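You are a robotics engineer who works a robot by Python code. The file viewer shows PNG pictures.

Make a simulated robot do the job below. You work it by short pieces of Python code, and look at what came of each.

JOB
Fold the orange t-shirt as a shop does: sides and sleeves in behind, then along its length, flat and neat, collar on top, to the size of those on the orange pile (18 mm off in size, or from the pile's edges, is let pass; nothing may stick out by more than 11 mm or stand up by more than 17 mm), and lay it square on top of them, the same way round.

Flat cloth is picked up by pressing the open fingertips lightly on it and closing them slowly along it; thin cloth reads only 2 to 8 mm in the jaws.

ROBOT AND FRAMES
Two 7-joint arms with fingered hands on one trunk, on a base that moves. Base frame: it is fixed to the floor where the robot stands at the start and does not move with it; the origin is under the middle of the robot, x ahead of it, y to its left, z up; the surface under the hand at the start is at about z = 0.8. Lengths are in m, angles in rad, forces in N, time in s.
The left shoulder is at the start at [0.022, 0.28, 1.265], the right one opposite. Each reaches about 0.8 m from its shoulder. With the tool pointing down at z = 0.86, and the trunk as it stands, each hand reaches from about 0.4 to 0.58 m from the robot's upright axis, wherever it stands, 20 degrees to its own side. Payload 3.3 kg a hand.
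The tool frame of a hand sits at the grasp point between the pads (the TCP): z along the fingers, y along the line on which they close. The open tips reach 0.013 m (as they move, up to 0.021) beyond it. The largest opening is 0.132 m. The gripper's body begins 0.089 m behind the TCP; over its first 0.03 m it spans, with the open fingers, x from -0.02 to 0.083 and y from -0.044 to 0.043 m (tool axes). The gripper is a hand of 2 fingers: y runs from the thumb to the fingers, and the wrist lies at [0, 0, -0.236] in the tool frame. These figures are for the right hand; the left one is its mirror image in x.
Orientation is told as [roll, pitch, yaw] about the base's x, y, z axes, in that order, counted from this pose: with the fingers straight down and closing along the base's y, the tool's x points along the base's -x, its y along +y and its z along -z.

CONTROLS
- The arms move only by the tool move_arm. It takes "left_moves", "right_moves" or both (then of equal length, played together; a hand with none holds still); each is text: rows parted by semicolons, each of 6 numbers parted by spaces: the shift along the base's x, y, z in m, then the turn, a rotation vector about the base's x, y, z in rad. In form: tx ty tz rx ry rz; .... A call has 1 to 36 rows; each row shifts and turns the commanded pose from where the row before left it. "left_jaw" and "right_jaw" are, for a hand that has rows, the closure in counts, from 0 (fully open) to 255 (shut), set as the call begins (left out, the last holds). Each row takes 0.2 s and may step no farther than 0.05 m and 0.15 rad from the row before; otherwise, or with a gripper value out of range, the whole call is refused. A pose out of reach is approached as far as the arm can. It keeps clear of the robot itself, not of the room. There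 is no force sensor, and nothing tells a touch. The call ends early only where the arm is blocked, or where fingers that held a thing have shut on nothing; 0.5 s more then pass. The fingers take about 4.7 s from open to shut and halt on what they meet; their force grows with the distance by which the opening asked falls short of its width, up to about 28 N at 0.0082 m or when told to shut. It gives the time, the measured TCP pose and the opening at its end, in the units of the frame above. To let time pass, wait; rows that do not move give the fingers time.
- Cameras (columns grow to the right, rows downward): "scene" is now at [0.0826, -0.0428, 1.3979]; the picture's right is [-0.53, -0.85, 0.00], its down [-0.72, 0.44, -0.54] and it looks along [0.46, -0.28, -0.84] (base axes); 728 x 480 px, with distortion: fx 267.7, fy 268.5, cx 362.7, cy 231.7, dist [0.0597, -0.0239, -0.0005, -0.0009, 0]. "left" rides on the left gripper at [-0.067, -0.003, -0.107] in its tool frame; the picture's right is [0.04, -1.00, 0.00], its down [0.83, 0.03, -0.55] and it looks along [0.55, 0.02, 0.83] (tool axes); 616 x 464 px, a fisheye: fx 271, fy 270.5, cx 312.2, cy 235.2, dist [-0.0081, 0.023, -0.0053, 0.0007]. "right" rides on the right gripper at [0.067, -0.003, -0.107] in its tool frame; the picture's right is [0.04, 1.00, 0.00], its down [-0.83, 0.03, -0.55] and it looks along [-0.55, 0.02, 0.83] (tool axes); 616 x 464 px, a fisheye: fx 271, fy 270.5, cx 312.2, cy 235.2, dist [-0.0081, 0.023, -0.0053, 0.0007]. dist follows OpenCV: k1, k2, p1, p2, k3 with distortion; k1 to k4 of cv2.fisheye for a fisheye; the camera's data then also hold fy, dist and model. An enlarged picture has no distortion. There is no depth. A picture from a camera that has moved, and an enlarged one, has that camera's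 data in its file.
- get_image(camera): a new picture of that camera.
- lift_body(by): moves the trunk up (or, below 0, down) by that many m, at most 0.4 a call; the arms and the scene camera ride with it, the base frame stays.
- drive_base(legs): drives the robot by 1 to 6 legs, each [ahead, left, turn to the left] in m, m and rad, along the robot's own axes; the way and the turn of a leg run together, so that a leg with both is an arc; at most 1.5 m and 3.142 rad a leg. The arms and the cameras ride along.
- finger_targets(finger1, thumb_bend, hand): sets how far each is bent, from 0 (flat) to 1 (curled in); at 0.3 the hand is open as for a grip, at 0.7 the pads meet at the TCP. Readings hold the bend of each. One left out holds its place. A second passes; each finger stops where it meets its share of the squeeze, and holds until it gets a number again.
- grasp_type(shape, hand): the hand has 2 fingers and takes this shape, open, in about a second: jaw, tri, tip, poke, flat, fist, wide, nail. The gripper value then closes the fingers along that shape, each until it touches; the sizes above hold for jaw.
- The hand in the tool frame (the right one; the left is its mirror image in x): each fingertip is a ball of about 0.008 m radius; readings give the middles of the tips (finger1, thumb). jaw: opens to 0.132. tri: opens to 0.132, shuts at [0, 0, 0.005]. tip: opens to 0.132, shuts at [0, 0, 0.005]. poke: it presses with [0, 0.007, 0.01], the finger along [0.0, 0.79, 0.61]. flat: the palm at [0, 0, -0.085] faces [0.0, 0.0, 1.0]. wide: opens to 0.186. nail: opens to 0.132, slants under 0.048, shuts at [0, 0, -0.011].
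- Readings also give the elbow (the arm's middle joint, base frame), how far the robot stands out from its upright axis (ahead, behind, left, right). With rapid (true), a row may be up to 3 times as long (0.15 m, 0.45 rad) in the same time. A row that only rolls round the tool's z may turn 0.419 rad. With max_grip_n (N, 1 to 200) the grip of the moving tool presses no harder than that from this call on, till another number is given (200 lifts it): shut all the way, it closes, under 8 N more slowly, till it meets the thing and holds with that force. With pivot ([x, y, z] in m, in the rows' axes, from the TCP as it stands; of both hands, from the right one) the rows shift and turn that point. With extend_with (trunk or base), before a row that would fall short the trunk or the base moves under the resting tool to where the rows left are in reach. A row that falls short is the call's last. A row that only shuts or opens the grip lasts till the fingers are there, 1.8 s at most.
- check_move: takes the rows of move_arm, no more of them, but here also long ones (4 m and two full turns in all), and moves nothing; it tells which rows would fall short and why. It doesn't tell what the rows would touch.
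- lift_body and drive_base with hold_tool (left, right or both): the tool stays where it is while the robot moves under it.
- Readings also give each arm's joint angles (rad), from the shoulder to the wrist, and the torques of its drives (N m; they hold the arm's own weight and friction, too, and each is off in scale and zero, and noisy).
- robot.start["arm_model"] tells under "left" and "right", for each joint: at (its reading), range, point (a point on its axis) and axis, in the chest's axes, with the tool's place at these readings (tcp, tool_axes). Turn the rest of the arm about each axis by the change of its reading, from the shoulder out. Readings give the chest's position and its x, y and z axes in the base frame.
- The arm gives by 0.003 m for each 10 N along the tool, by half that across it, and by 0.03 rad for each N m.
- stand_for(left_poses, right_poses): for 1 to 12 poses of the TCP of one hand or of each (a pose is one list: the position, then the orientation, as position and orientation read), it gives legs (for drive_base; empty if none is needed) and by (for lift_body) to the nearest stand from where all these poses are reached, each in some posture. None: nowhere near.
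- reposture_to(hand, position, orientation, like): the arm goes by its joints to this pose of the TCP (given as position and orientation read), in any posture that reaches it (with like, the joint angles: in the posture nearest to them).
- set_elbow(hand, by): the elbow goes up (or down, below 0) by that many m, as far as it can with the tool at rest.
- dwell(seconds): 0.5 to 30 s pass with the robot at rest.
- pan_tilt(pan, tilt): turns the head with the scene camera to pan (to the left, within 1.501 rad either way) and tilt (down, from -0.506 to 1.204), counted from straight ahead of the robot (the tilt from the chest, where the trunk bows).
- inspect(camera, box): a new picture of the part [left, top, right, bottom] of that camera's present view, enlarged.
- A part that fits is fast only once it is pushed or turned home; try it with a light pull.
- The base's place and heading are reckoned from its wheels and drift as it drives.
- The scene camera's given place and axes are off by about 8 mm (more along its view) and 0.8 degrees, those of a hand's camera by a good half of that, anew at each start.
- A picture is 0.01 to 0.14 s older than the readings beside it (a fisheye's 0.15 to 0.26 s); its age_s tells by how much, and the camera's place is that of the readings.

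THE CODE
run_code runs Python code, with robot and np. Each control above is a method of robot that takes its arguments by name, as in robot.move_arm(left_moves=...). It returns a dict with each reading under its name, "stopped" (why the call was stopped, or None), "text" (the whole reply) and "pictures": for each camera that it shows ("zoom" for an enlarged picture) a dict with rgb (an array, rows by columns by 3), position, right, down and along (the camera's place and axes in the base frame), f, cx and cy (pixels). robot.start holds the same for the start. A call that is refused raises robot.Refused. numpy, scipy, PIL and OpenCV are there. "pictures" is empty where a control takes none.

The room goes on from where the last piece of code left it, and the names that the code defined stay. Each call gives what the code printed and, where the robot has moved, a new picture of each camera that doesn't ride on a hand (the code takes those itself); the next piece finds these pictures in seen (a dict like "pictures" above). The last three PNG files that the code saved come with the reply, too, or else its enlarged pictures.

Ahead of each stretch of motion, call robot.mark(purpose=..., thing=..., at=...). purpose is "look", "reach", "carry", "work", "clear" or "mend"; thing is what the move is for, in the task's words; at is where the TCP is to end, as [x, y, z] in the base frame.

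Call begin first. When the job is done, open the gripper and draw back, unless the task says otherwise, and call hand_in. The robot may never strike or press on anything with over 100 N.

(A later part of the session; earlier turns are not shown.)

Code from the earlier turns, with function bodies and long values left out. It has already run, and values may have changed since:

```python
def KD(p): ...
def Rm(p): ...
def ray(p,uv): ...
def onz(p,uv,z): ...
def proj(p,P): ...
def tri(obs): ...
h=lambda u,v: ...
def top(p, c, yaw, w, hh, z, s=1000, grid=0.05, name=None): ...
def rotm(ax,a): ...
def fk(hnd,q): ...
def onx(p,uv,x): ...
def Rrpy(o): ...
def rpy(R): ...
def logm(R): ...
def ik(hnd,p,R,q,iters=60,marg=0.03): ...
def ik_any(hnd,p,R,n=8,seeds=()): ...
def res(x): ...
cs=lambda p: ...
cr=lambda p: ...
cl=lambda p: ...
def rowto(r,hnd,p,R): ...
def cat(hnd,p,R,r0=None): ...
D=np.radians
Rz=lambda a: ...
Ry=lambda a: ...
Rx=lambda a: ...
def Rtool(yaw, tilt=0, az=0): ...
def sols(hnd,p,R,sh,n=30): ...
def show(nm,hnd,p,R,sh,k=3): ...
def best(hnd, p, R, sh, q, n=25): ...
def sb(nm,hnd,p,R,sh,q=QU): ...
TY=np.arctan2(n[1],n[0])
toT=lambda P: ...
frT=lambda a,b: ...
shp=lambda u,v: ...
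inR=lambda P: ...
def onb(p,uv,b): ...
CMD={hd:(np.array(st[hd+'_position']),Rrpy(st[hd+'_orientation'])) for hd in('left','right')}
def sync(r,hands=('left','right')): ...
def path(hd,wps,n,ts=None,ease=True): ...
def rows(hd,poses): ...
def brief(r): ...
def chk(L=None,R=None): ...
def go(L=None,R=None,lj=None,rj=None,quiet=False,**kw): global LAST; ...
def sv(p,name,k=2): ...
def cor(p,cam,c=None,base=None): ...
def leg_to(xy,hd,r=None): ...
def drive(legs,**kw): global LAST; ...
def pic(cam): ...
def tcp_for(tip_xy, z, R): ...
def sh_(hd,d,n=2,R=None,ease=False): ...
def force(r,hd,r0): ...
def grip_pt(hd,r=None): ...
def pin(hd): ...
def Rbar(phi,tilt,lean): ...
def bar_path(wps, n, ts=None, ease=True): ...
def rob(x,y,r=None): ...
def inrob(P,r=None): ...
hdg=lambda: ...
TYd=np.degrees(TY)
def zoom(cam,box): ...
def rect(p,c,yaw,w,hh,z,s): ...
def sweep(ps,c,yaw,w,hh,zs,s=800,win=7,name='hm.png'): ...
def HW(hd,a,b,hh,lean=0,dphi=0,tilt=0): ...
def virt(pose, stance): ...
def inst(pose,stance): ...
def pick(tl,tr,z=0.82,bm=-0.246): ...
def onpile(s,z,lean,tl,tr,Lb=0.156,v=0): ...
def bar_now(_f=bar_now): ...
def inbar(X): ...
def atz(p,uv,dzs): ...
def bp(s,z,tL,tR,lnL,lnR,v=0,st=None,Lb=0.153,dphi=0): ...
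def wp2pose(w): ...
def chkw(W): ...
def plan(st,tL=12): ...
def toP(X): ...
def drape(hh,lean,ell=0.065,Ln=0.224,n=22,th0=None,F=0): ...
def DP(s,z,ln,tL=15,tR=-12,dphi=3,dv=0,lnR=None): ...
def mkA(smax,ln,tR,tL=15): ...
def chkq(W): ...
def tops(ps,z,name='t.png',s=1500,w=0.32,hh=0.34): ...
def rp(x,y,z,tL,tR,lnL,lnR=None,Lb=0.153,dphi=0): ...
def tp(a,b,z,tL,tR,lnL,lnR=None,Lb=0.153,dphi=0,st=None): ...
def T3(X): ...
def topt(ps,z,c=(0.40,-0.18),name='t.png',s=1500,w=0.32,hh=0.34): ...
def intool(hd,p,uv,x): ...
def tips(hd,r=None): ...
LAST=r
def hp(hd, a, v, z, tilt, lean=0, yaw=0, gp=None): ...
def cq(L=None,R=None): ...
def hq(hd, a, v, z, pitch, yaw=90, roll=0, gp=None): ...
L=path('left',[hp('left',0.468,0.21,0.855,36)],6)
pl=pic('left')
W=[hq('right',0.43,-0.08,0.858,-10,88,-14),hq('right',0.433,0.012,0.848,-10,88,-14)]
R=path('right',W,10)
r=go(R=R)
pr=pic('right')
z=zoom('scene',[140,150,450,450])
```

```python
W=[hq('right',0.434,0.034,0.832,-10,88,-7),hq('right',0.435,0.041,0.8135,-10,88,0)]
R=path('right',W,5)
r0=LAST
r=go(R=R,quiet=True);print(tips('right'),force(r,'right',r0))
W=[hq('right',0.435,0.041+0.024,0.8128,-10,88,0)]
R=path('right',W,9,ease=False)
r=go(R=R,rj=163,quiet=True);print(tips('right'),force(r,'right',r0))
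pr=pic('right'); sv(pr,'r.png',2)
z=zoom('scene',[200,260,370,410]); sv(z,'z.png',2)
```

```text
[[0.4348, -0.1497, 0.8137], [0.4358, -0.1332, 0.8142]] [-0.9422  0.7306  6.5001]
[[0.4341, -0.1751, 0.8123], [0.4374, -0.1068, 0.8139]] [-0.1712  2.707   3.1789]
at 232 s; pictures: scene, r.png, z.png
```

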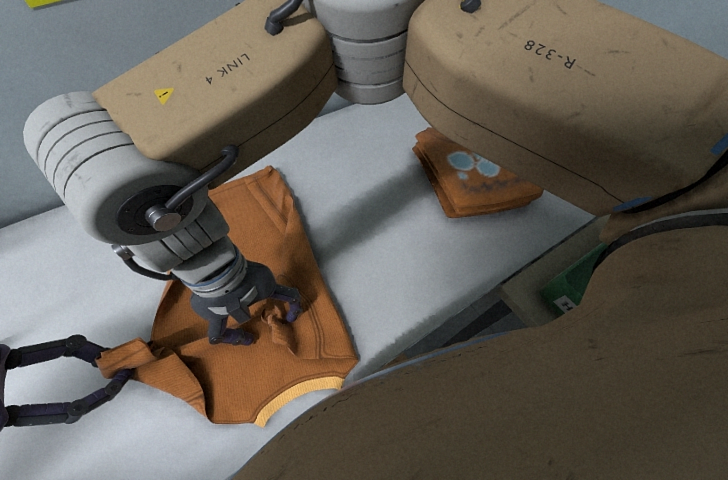

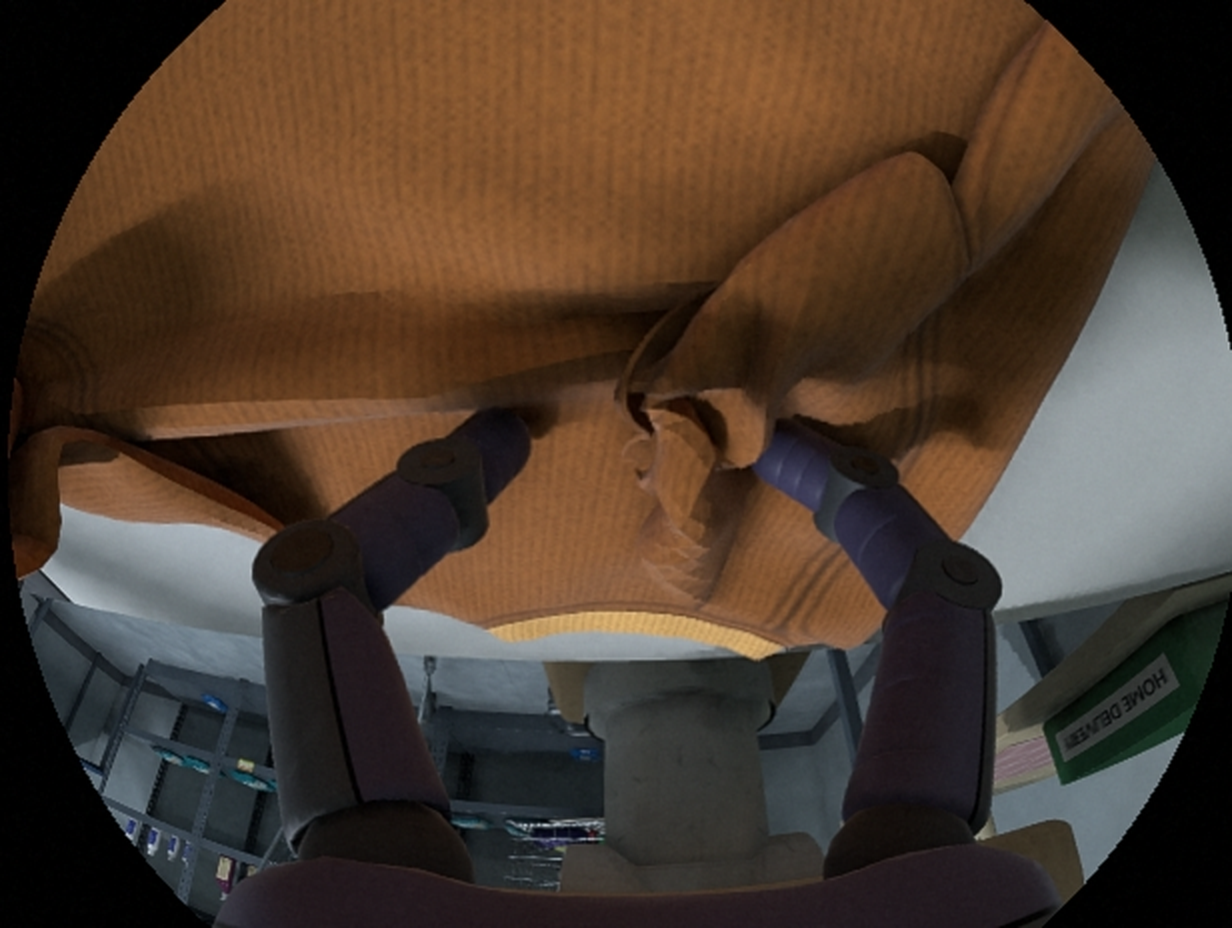

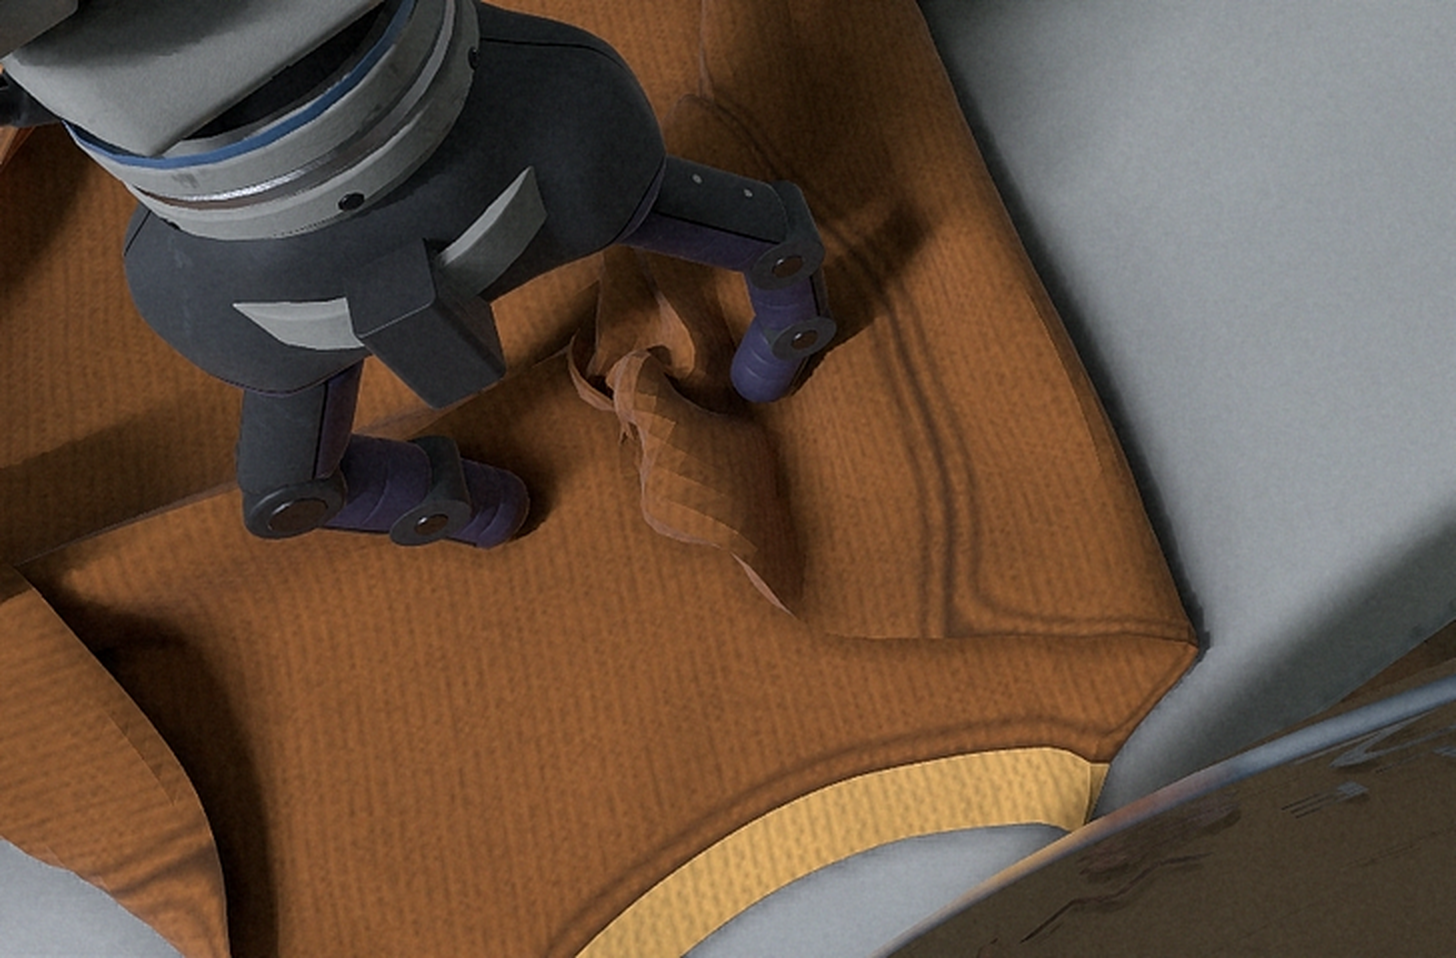

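```python
print(r['text']); print(T3(CMD['right'][0]), T3(np.array(r['right_position'])))
```

```text
clock: 231.9
left_position: [0.4478, -0.155, 0.8596]
left_orientation: [-0.002, 0.63, 1.168]
left_finger_gap: 0.0
left_shape: jaw
left_bend: [0.68, 0.7]
left_fingertips: [[-0.0004, 0.0115, 0.0068], [-0.0005, -0.006, 0.0055]]
left_joint angles: [1.532, 1.178, -1.525, 2.262, -1.002, 0.241, -0.443]
left_joint torques: [9.52, -0.56, 6.3, 0.42, 0.83, 0.28, 0.02]
left_elbow: [0.45, 0.205, 1.116]
right_position: [0.3471, -0.2993, 0.8182]
right_orientation: [0.011, -0.173, 2.698]
right_finger_gap: 0.0516
right_shape: jaw
right_bend: [0.53, 0.56]
right_fingertips: [[-0.0004, 0.0366, 0.0063], [0.0001, -0.0317, 0.0042]]
right_joint angles: [1.817, -0.297, -1.815, 1.515, -1.232, 0.368, -1.26]
right_joint torques: [11.41, 0.63, 3.53, -0.73, -0.36, 0.05, 0.0]
right_elbow: [0.3, -0.498, 1.172]
right joints allow a turn about the tool's z of: [4.363, 0.0]
trunk travel left (down, up): [-0.408, 0.353]
robot x, y, heading: [0.089, -0.2281, -0.394]
stands out: [0.38, 0.3, 0.6, 0.34]
chest position: [0.1038, -0.2319, 1.1263]
chest axes: [[0.9227, -0.382, -0.0519], [0.3824, 0.924, -0.0023], [0.0488, -0.0177, 0.9987]]
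head pan, tilt: [-0.555, 0.997]
[ 0.4359 -0.115   0.8177] [ 0.4369 -0.1385  0.8182]
at 232 s; pictures: none, as the robot has not moved
```

```python
def mv(da,dv,dz): 
    d=np.r_[frT(da,dv)-frT(0,0),dz];return '%.4f %.4f %.4f 0 0 0'%tuple(d)
for m in [(0,0,0),(0,0.01,0),(0,0.03,0),(0,-0.02,0),(0,0,0.03),(0,0.03,0.03)]:
    print(m,robot.check_move(right_moves=mv(*m))['text'])
print([ (j['range']) for j in robot.start['arm_model']['right']['joints']] if 'joints' in robot.start['arm_model']['right'] else robot.start['arm_model']['right'])
```

```text
(0, 0, 0) every row is in reach
right fingertips at the last pose, as now bent (base frame): [[0.331, -0.332, 0.813], [0.36, -0.27, 0.813]]
(0, 0.01, 0) right hand would fall short: row 1 (row 1: the arm would meet the robot's body; short by 0.01 m and 0.0 rad; the last pose is in reach with the trunk moved by -0.15 m; with extend_with the robot looks for a place from which the rows are in reach)
right fingertips at the last pose, as now bent (base frame): [[0.335, -0.323, 0.813], [0.364, -0.261, 0.813]]
(0, 0.03, 0) right hand would fall short: row 1 (row 1: the arm would meet the robot's body; short by 0.03 m and 0.0 rad; the last pose is in reach with the trunk moved by -0.2 m; with extend_with the robot looks for a place from which the rows are in reach)
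right fingertips at the last pose, as now bent (base frame): [[0.343, -0.304, 0.813], [0.372, -0.243, 0.813]]
(0, -0.02, 0) every row is in reach
right fingertips at the last pose, as now bent (base frame): [[0.323, -0.35, 0.813], [0.352, -0.289, 0.813]]
(0, 0, 0.03) every row is in reach
right fingertips at the last pose, as now bent (base frame): [[0.331, -0.332, 0.843], [0.36, -0.27, 0.843]]
(0, 0.03, 0.03) right hand would fall short: row 1 (row 1: the arm would meet the robot's body; short by 0.042 m and 0.0 rad; the last pose is in reach with the trunk moved by -0.2 m; with extend_with the robot looks for a place from which the rows are in reach)
right fingertips at the last pose, as now bent (base frame): [[0.343, -0.304, 0.843], [0.372, -0.243, 0.843]]
{'at': [-0.60179, 2.36021, 0.54646, 1.91655, -1.12521, 0.50004, 0.91106], 'range': [[-1.15192, 2.96706], [-0.40143, 2.56563], [-2.56563, 2.56563], [0.03491, 2.51327], [-1.46608, 1.46608], [-2.00713, 2.00713], [-3.00197, 3.00197]], 'point': [[0.0156, -0.2115, 0.0014], [0.0156, -0.2776, 0.0015], [0.0506, -0.339, 0.0529], [0.1579, -0.4719, 0.1677], [0.3204, -0.3712, 0.1087], [0.3482, -0.3922, 0.0471], [0.3491, -0.3924, -0.0079]], 'axis': [[0.0, -1.0, 0.0021], [-0.8263, 0.0012, 0.5633], [0.3999, -0.703, 0.5881], [-0.0904, 0.6083, 0.7886], [0.6853, -0.5365, 0.4924], [0.613, 0.79, 0.0075], [0.0163, -0.0032, -0.9999]], 'slides': [False, False, False, False, False, False, False], 'tcp': [0.3521, -0.393, -0.1892], 'tool_axes': [[-0.9999, 0.0002, -0.0163], [0.0003, 1.0, -0.0032], [0.0163, -0.0032, -0.9999]]}
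at 232 s; pictures: scene
```

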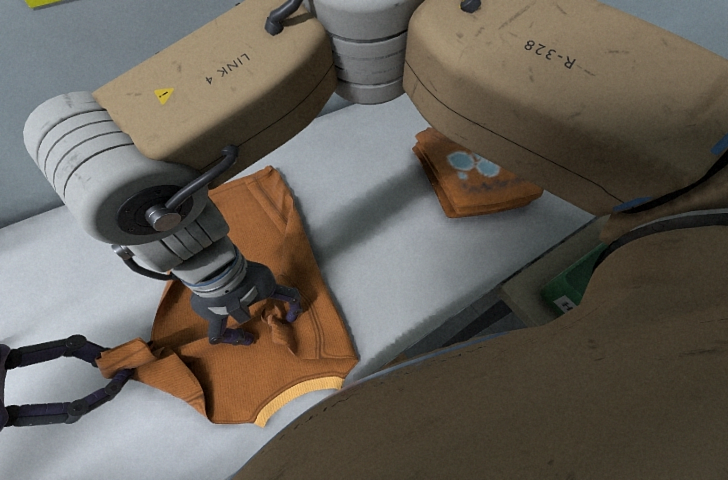

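```python
CMD['right']=hq('right',0.436,0.0412,0.8130,-10,88,0)
print(CMD['right'][0],LAST['right_position'])
zr=zoom('right',[270,110,450,320]); sv(zr,'zr.png',2)
zs=zoom('scene',[245,285,315,365]); sv(zs,'zs.png',2)
zl=zoom('left',[230,220,400,340]); sv(zl,'zl.png',2)
```

```text
[ 0.347  -0.2996  0.8179] [0.3471, -0.2993, 0.8182]
at 232 s; pictures: zr.png, zs.png, zl.png
```

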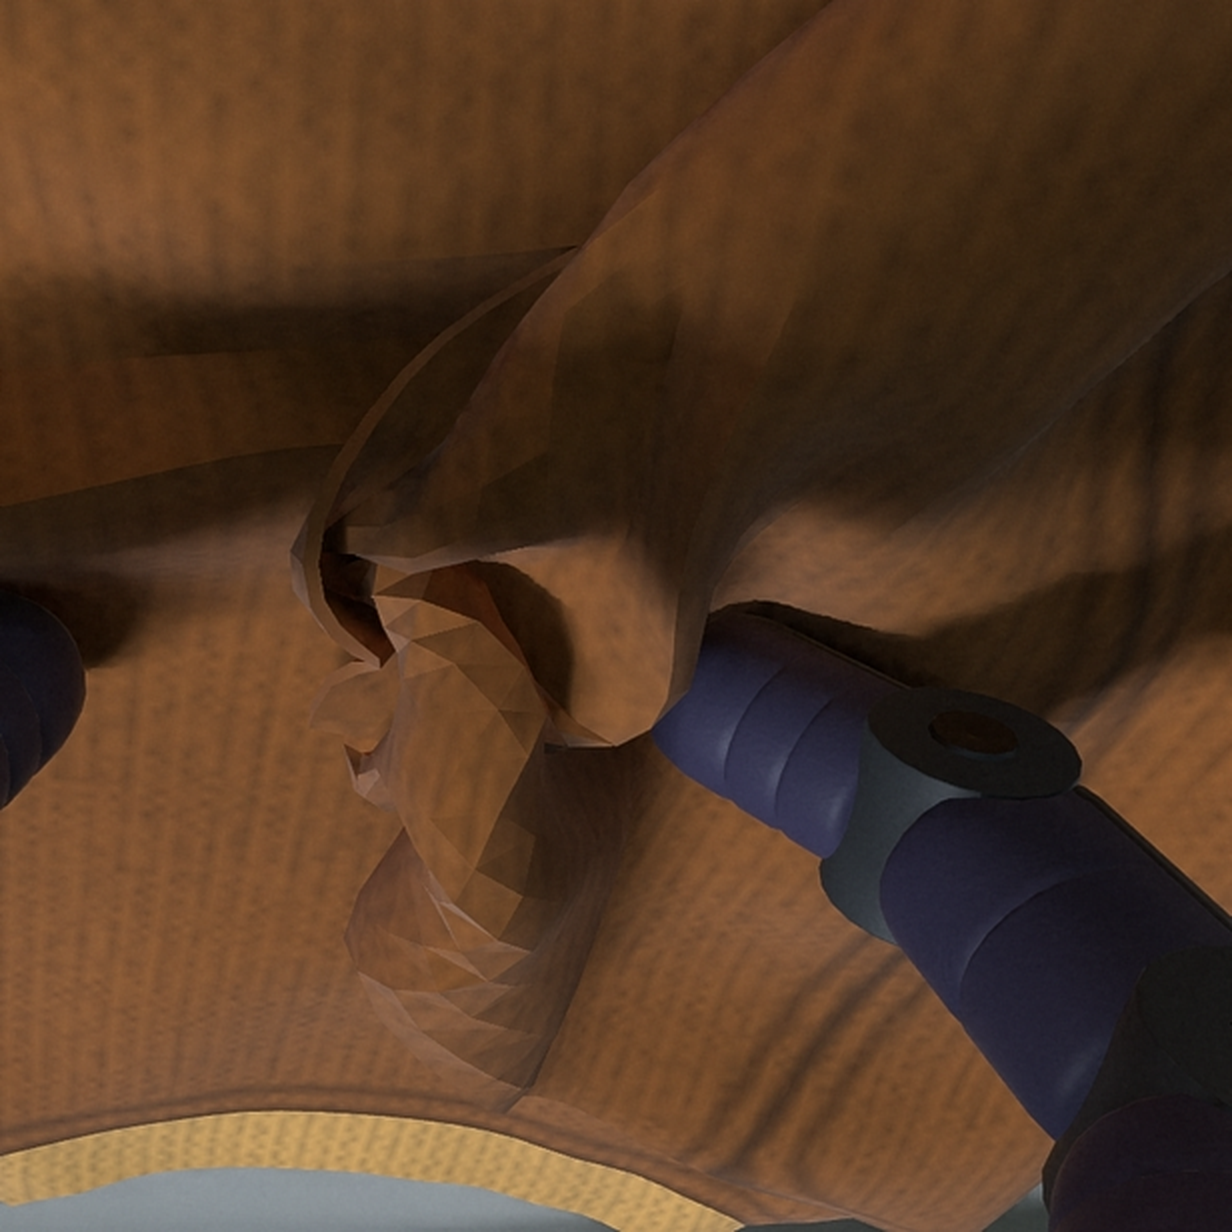

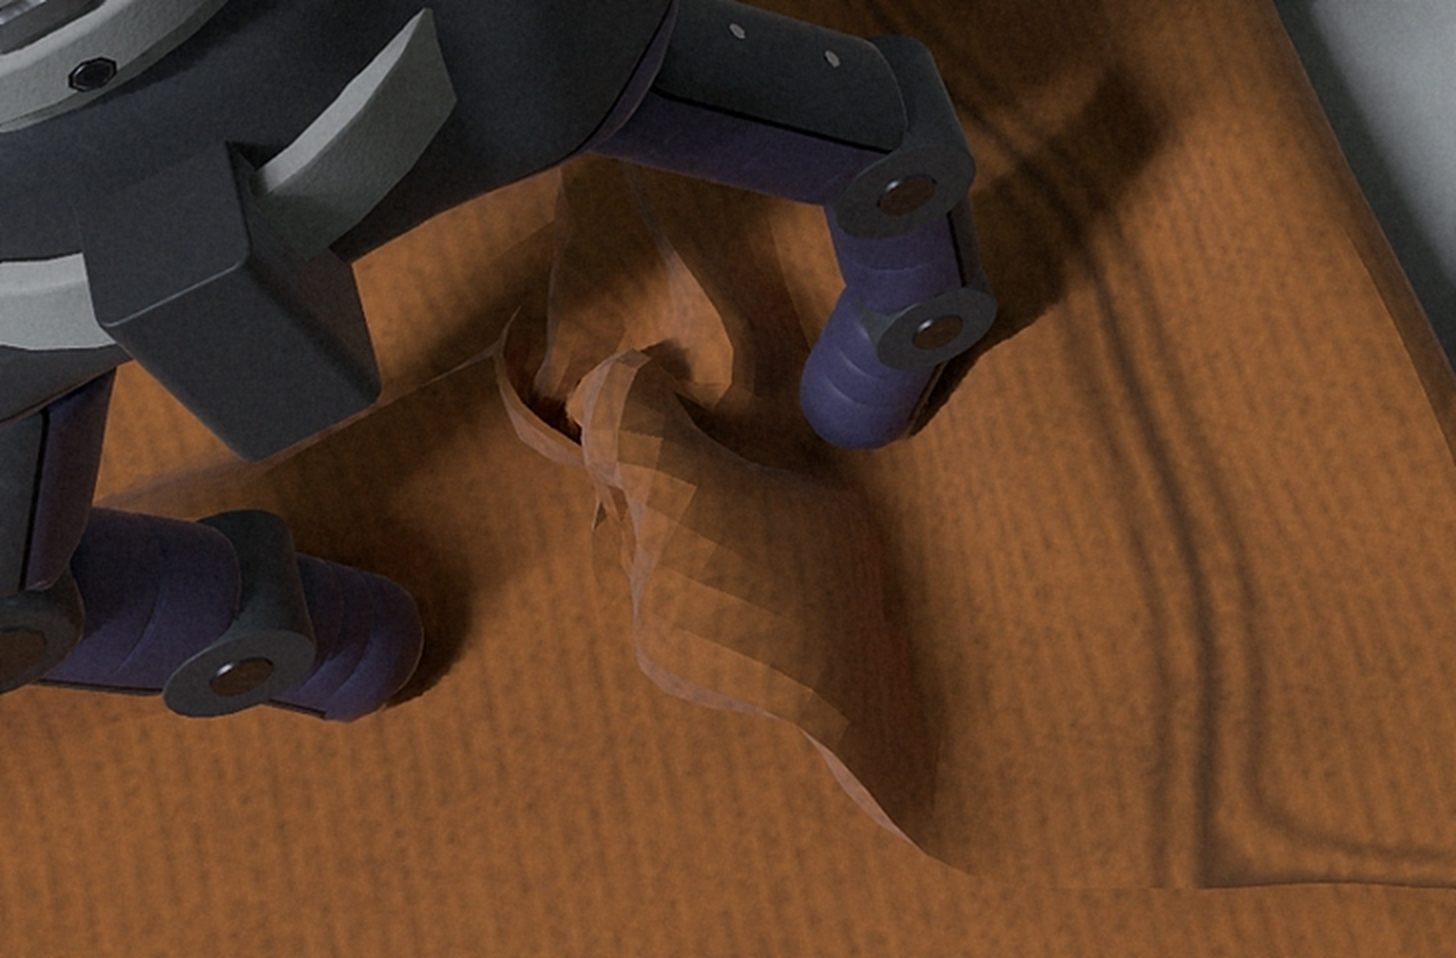

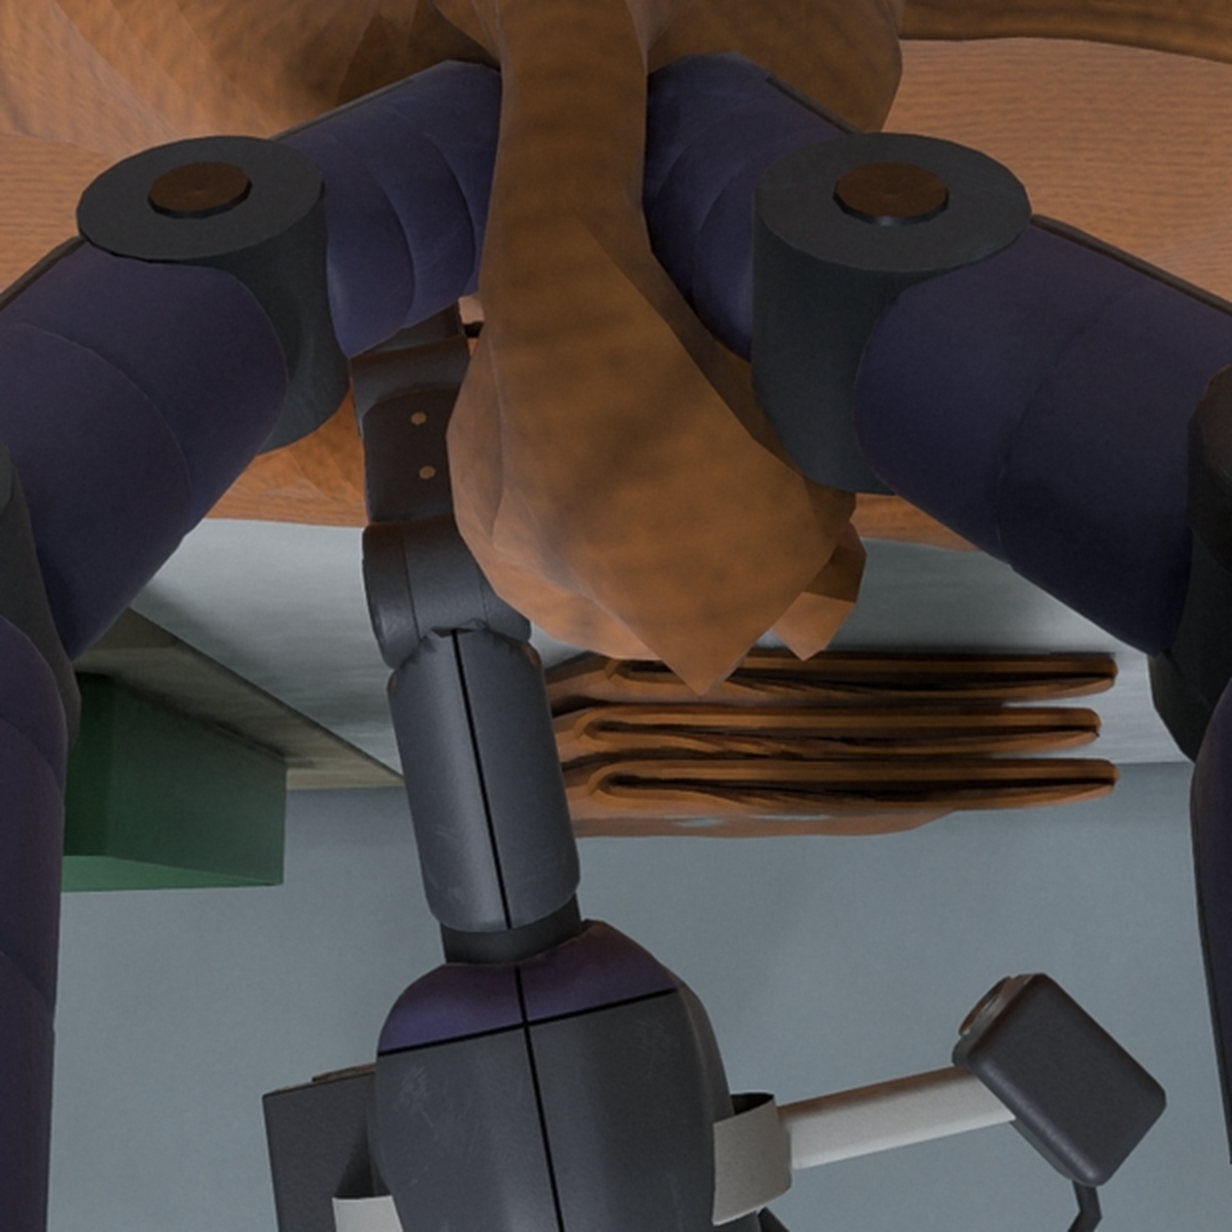

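```python
def two(hd,P1,P2,pitch=-10):
    # pose with the robot-right tip at P1 and the robot-left tip at P2, each (a,v,z); returns pose, jaw
    P1=np.array(P1,float);P2=np.array(P2,float);d=P2-P1;s=np.linalg.norm(d);c=(P1+P2)/2
    yaw=np.degrees(np.arctan2(d[1],d[0]));roll=-np.degrees(np.arcsin(d[2]/s))
    R=Rz(TY)@Rz(D(yaw-90))@Rx(-D(roll))@Ry(-D(pitch))@Rz(-TY)@Rbar(TYd-90+(90 if hd=='right' else -90),0,0)
    return (np.r_[frT(c[0],c[1]-0.18),c[2]]-R@np.array([0,0,0.005]),R),int(np.clip(round((0.149-s)/0.132*255),0,255))
w0,j0=two('right',(0.425,-0.05,0.8124),(0.425,-0.003,0.8148))
print(np.abs(w0[1]-hq('right',0.425,0,0,-10,90,-2.93)[1]).max(),j0)
w1,j1=two('right',(0.425,-0.05,0.8124),(0.425,0.042,0.8195))
w2,j2=two('right',(0.425,-0.05,0.8124),(0.425,0.088,0.8185))
up=hq('right',0.432,0.02,0.856,-10,89,-6);up2=hq('right',0.427,-0.02,0.845,-10,90,-6)
R=path('right',[hq('right',0.436,0.036,0.842,-10,88,-8),up,up2,w0],9,ts=[0.25,0.45,0.72,1])
print(cq(R=R+[w1,w2]),j1,j2)
```

```text
0.00011847649282751421 197
every row is in reach 110 21
at 232 s; pictures: scene
```

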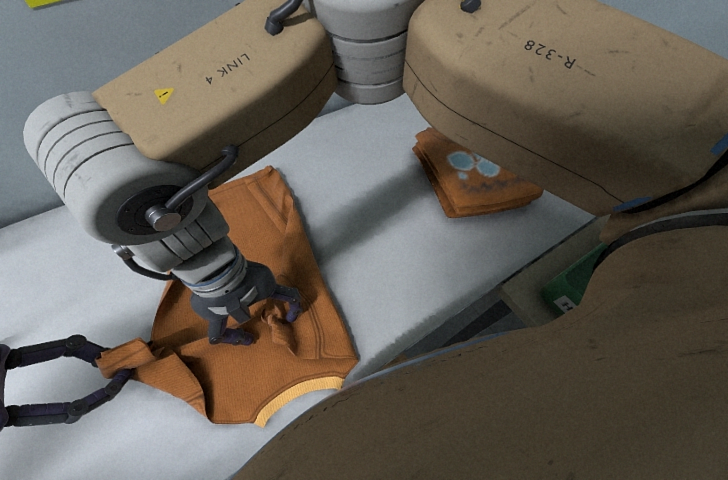

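```python
robot.mark(purpose='mend',thing='right sleeve of the orange t-shirt',at=[float(x) for x in w2[0]])
r=go(R=R,rj=j0,quiet=True);print(tips('right'),force(r,'right',r0))
r=go(R=path('right',[w1],8,ease=False),rj=j1,quiet=True);print(tips('right'),force(r,'right',r0),r['right_fingertips'])
pr=pic('right'); sv(pr,'r.png',2)
z=zoom('scene',[200,260,370,410]); sv(z,'z.png',2)
```

```text
[[0.4249, -0.2393, 0.8132], [0.4253, -0.1755, 0.8166]] [0.1028 0.4238 5.1426]
[[0.4253, -0.2166, 0.8144], [0.4245, -0.1558, 0.819]] [0.2669 0.3985 2.649 ] [[0.0001, 0.0325, 0.0041], [-0.0007, -0.0285, 0.0043]]
at 236 s; pictures: scene, r.png, z.png
```

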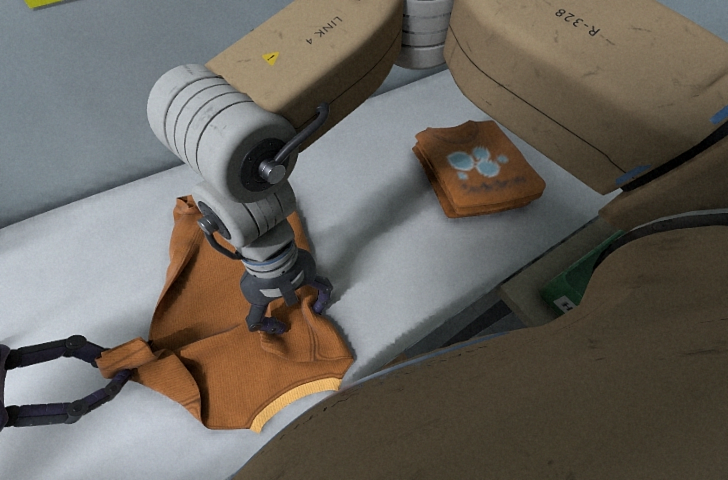

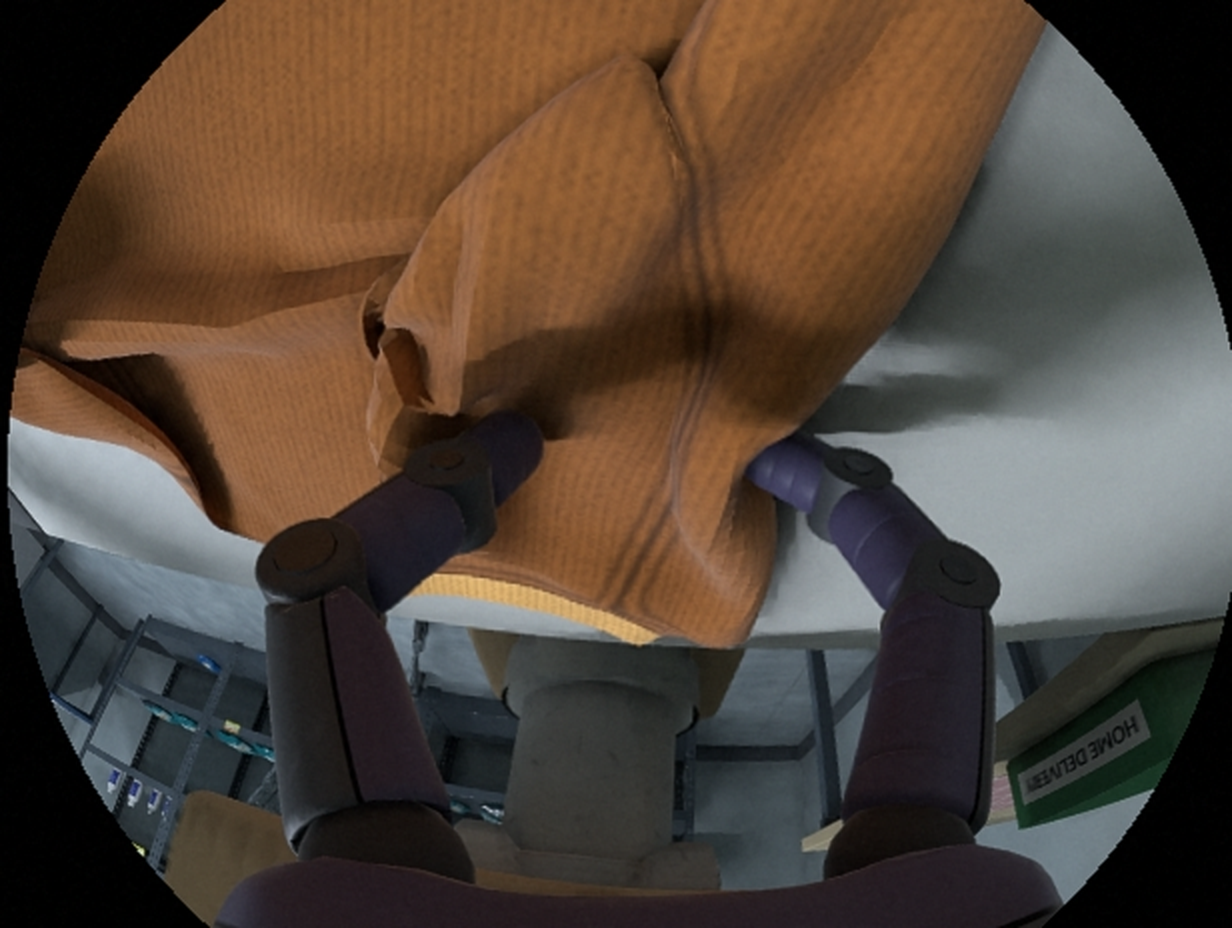

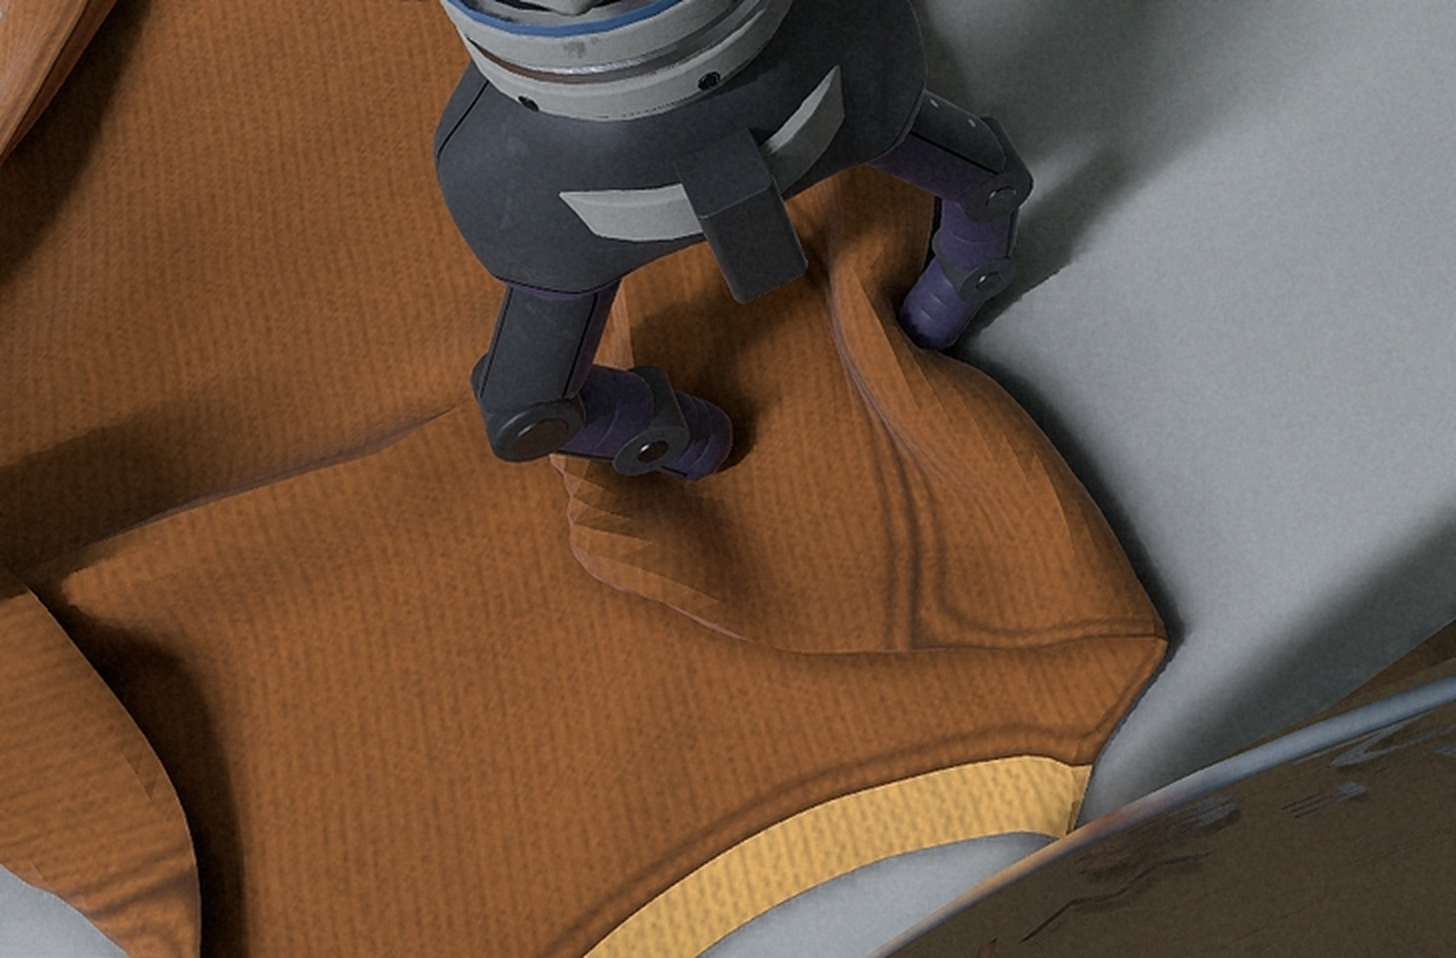

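```python
print(r['text']); print(j0,j1)
```

```text
clock: 236.3
left_position: [0.4478, -0.155, 0.8596]
left_orientation: [-0.002, 0.63, 1.168]
left_finger_gap: 0.0
left_shape: jaw
left_bend: [0.68, 0.7]
left_fingertips: [[-0.0004, 0.0115, 0.0068], [-0.0005, -0.006, 0.0055]]
left_joint angles: [1.531, 1.18, -1.527, 2.262, -1.0, 0.241, -0.447]
left_joint torques: [9.68, -0.66, 6.63, 0.42, 0.9, 0.3, 0.07]
left_elbow: [0.45, 0.205, 1.116]
right_position: [0.3189, -0.3373, 0.8209]
right_orientation: [-0.073, -0.175, 2.749]
right_finger_gap: 0.0464
right_shape: jaw
right_bend: [0.55, 0.57]
right_fingertips: [[0.0001, 0.0325, 0.0041], [-0.0007, -0.0285, 0.0043]]
right_joint angles: [1.808, -0.061, -1.792, 1.847, -1.166, 0.253, -1.208]
right_joint torques: [11.44, 0.8, 4.68, 0.01, 0.27, -0.06, 0.03]
right_elbow: [0.291, -0.566, 1.175]
right joints allow a turn about the tool's z of: [4.189, -1.92]
trunk travel left (down, up): [-0.408, 0.353]
robot x, y, heading: [0.089, -0.2281, -0.394]
stands out: [0.38, 0.3, 0.6, 0.33]
chest position: [0.1038, -0.2325, 1.1266]
chest axes: [[0.9227, -0.382, -0.0519], [0.3825, 0.924, -0.0018], [0.0486, -0.0182, 0.9987]]
head pan, tilt: [-0.555, 0.997]
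197 110
at 236 s; pictures: none, as the robot has not moved
```

```python
r=go(R=[CMD['right']],rj=110,quiet=True,max_grip_n=200);print(r['clock'],tips('right'),force(r,'right',r0),r['right_fingertips'],r['right_finger_gap'])
pr=pic('right'); sv(pr,'r.png',2)
z=zoom('scene',[200,260,370,410]); sv(z,'z.png',2)
```

```text
236.9 [[0.4251, -0.2166, 0.8138], [0.4251, -0.156, 0.818]] [0.2256 0.8708 1.8508] [[0.0, 0.0325, 0.0047], [0.0001, -0.0282, 0.0051]] 0.0424
at 237 s; pictures: scene, r.png, z.png
```

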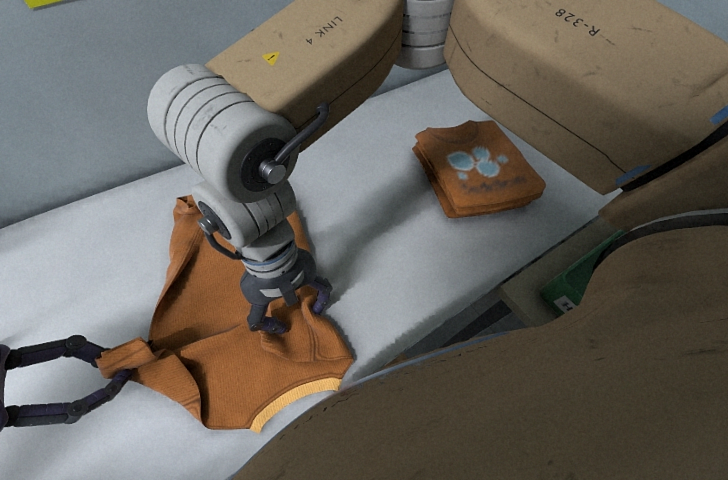

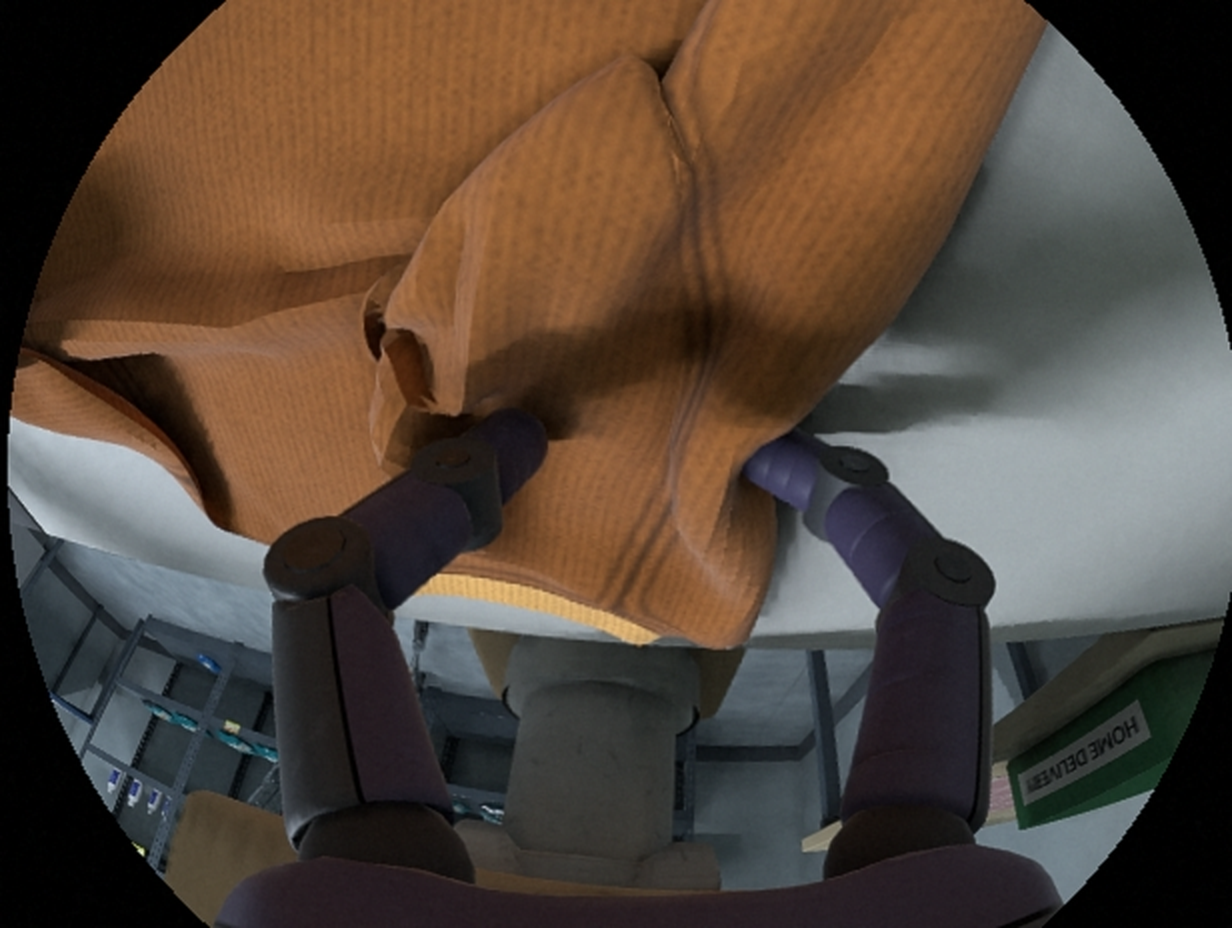

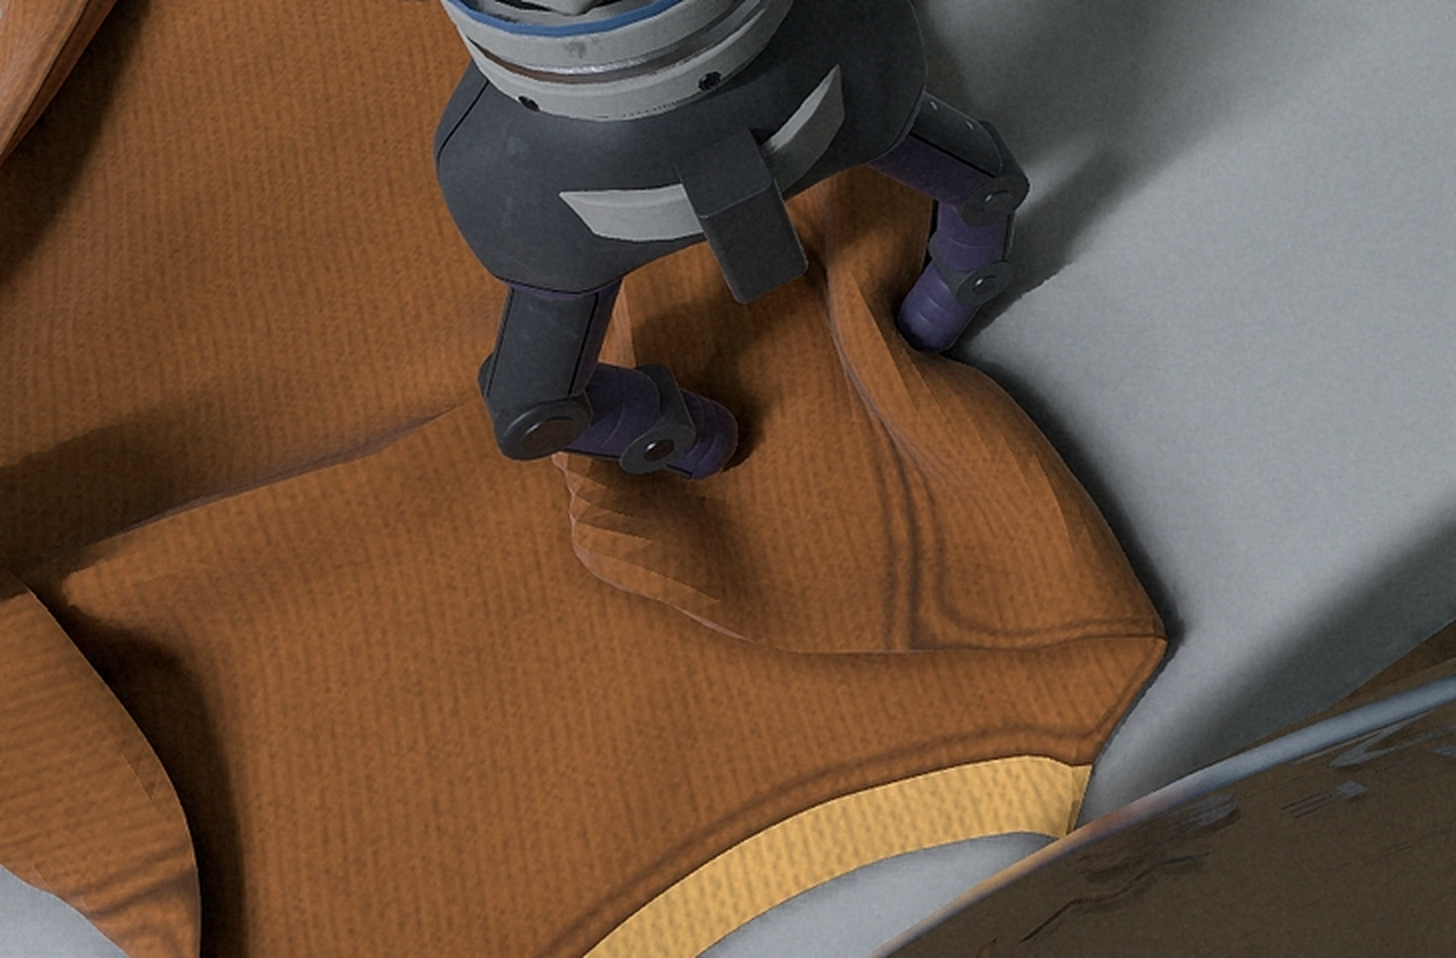

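```python
r=robot.move_arm(right_moves='0 0 0 0 0 0',right_jaw=85);LAST=r
print(r['clock'],r['stopped'],tips('right'),force(r,'right',r0),r['right_fingertips'],r['right_finger_gap'],r['right_bend'])
pr=pic('right'); sv(pr,'r.png',2)
z=zoom('scene',[200,260,370,410]); sv(z,'z.png',2)
```

```text
238.0 None [[0.4246, -0.2351, 0.8116], [0.425, -0.1317, 0.8197]] [0.5076 0.839  0.1612] [[-0.0005, 0.0512, 0.0055], [-0.0001, -0.0525, 0.0054]] 0.0868 [0.44, 0.44]
at 238 s; pictures: scene, r.png, z.png
```

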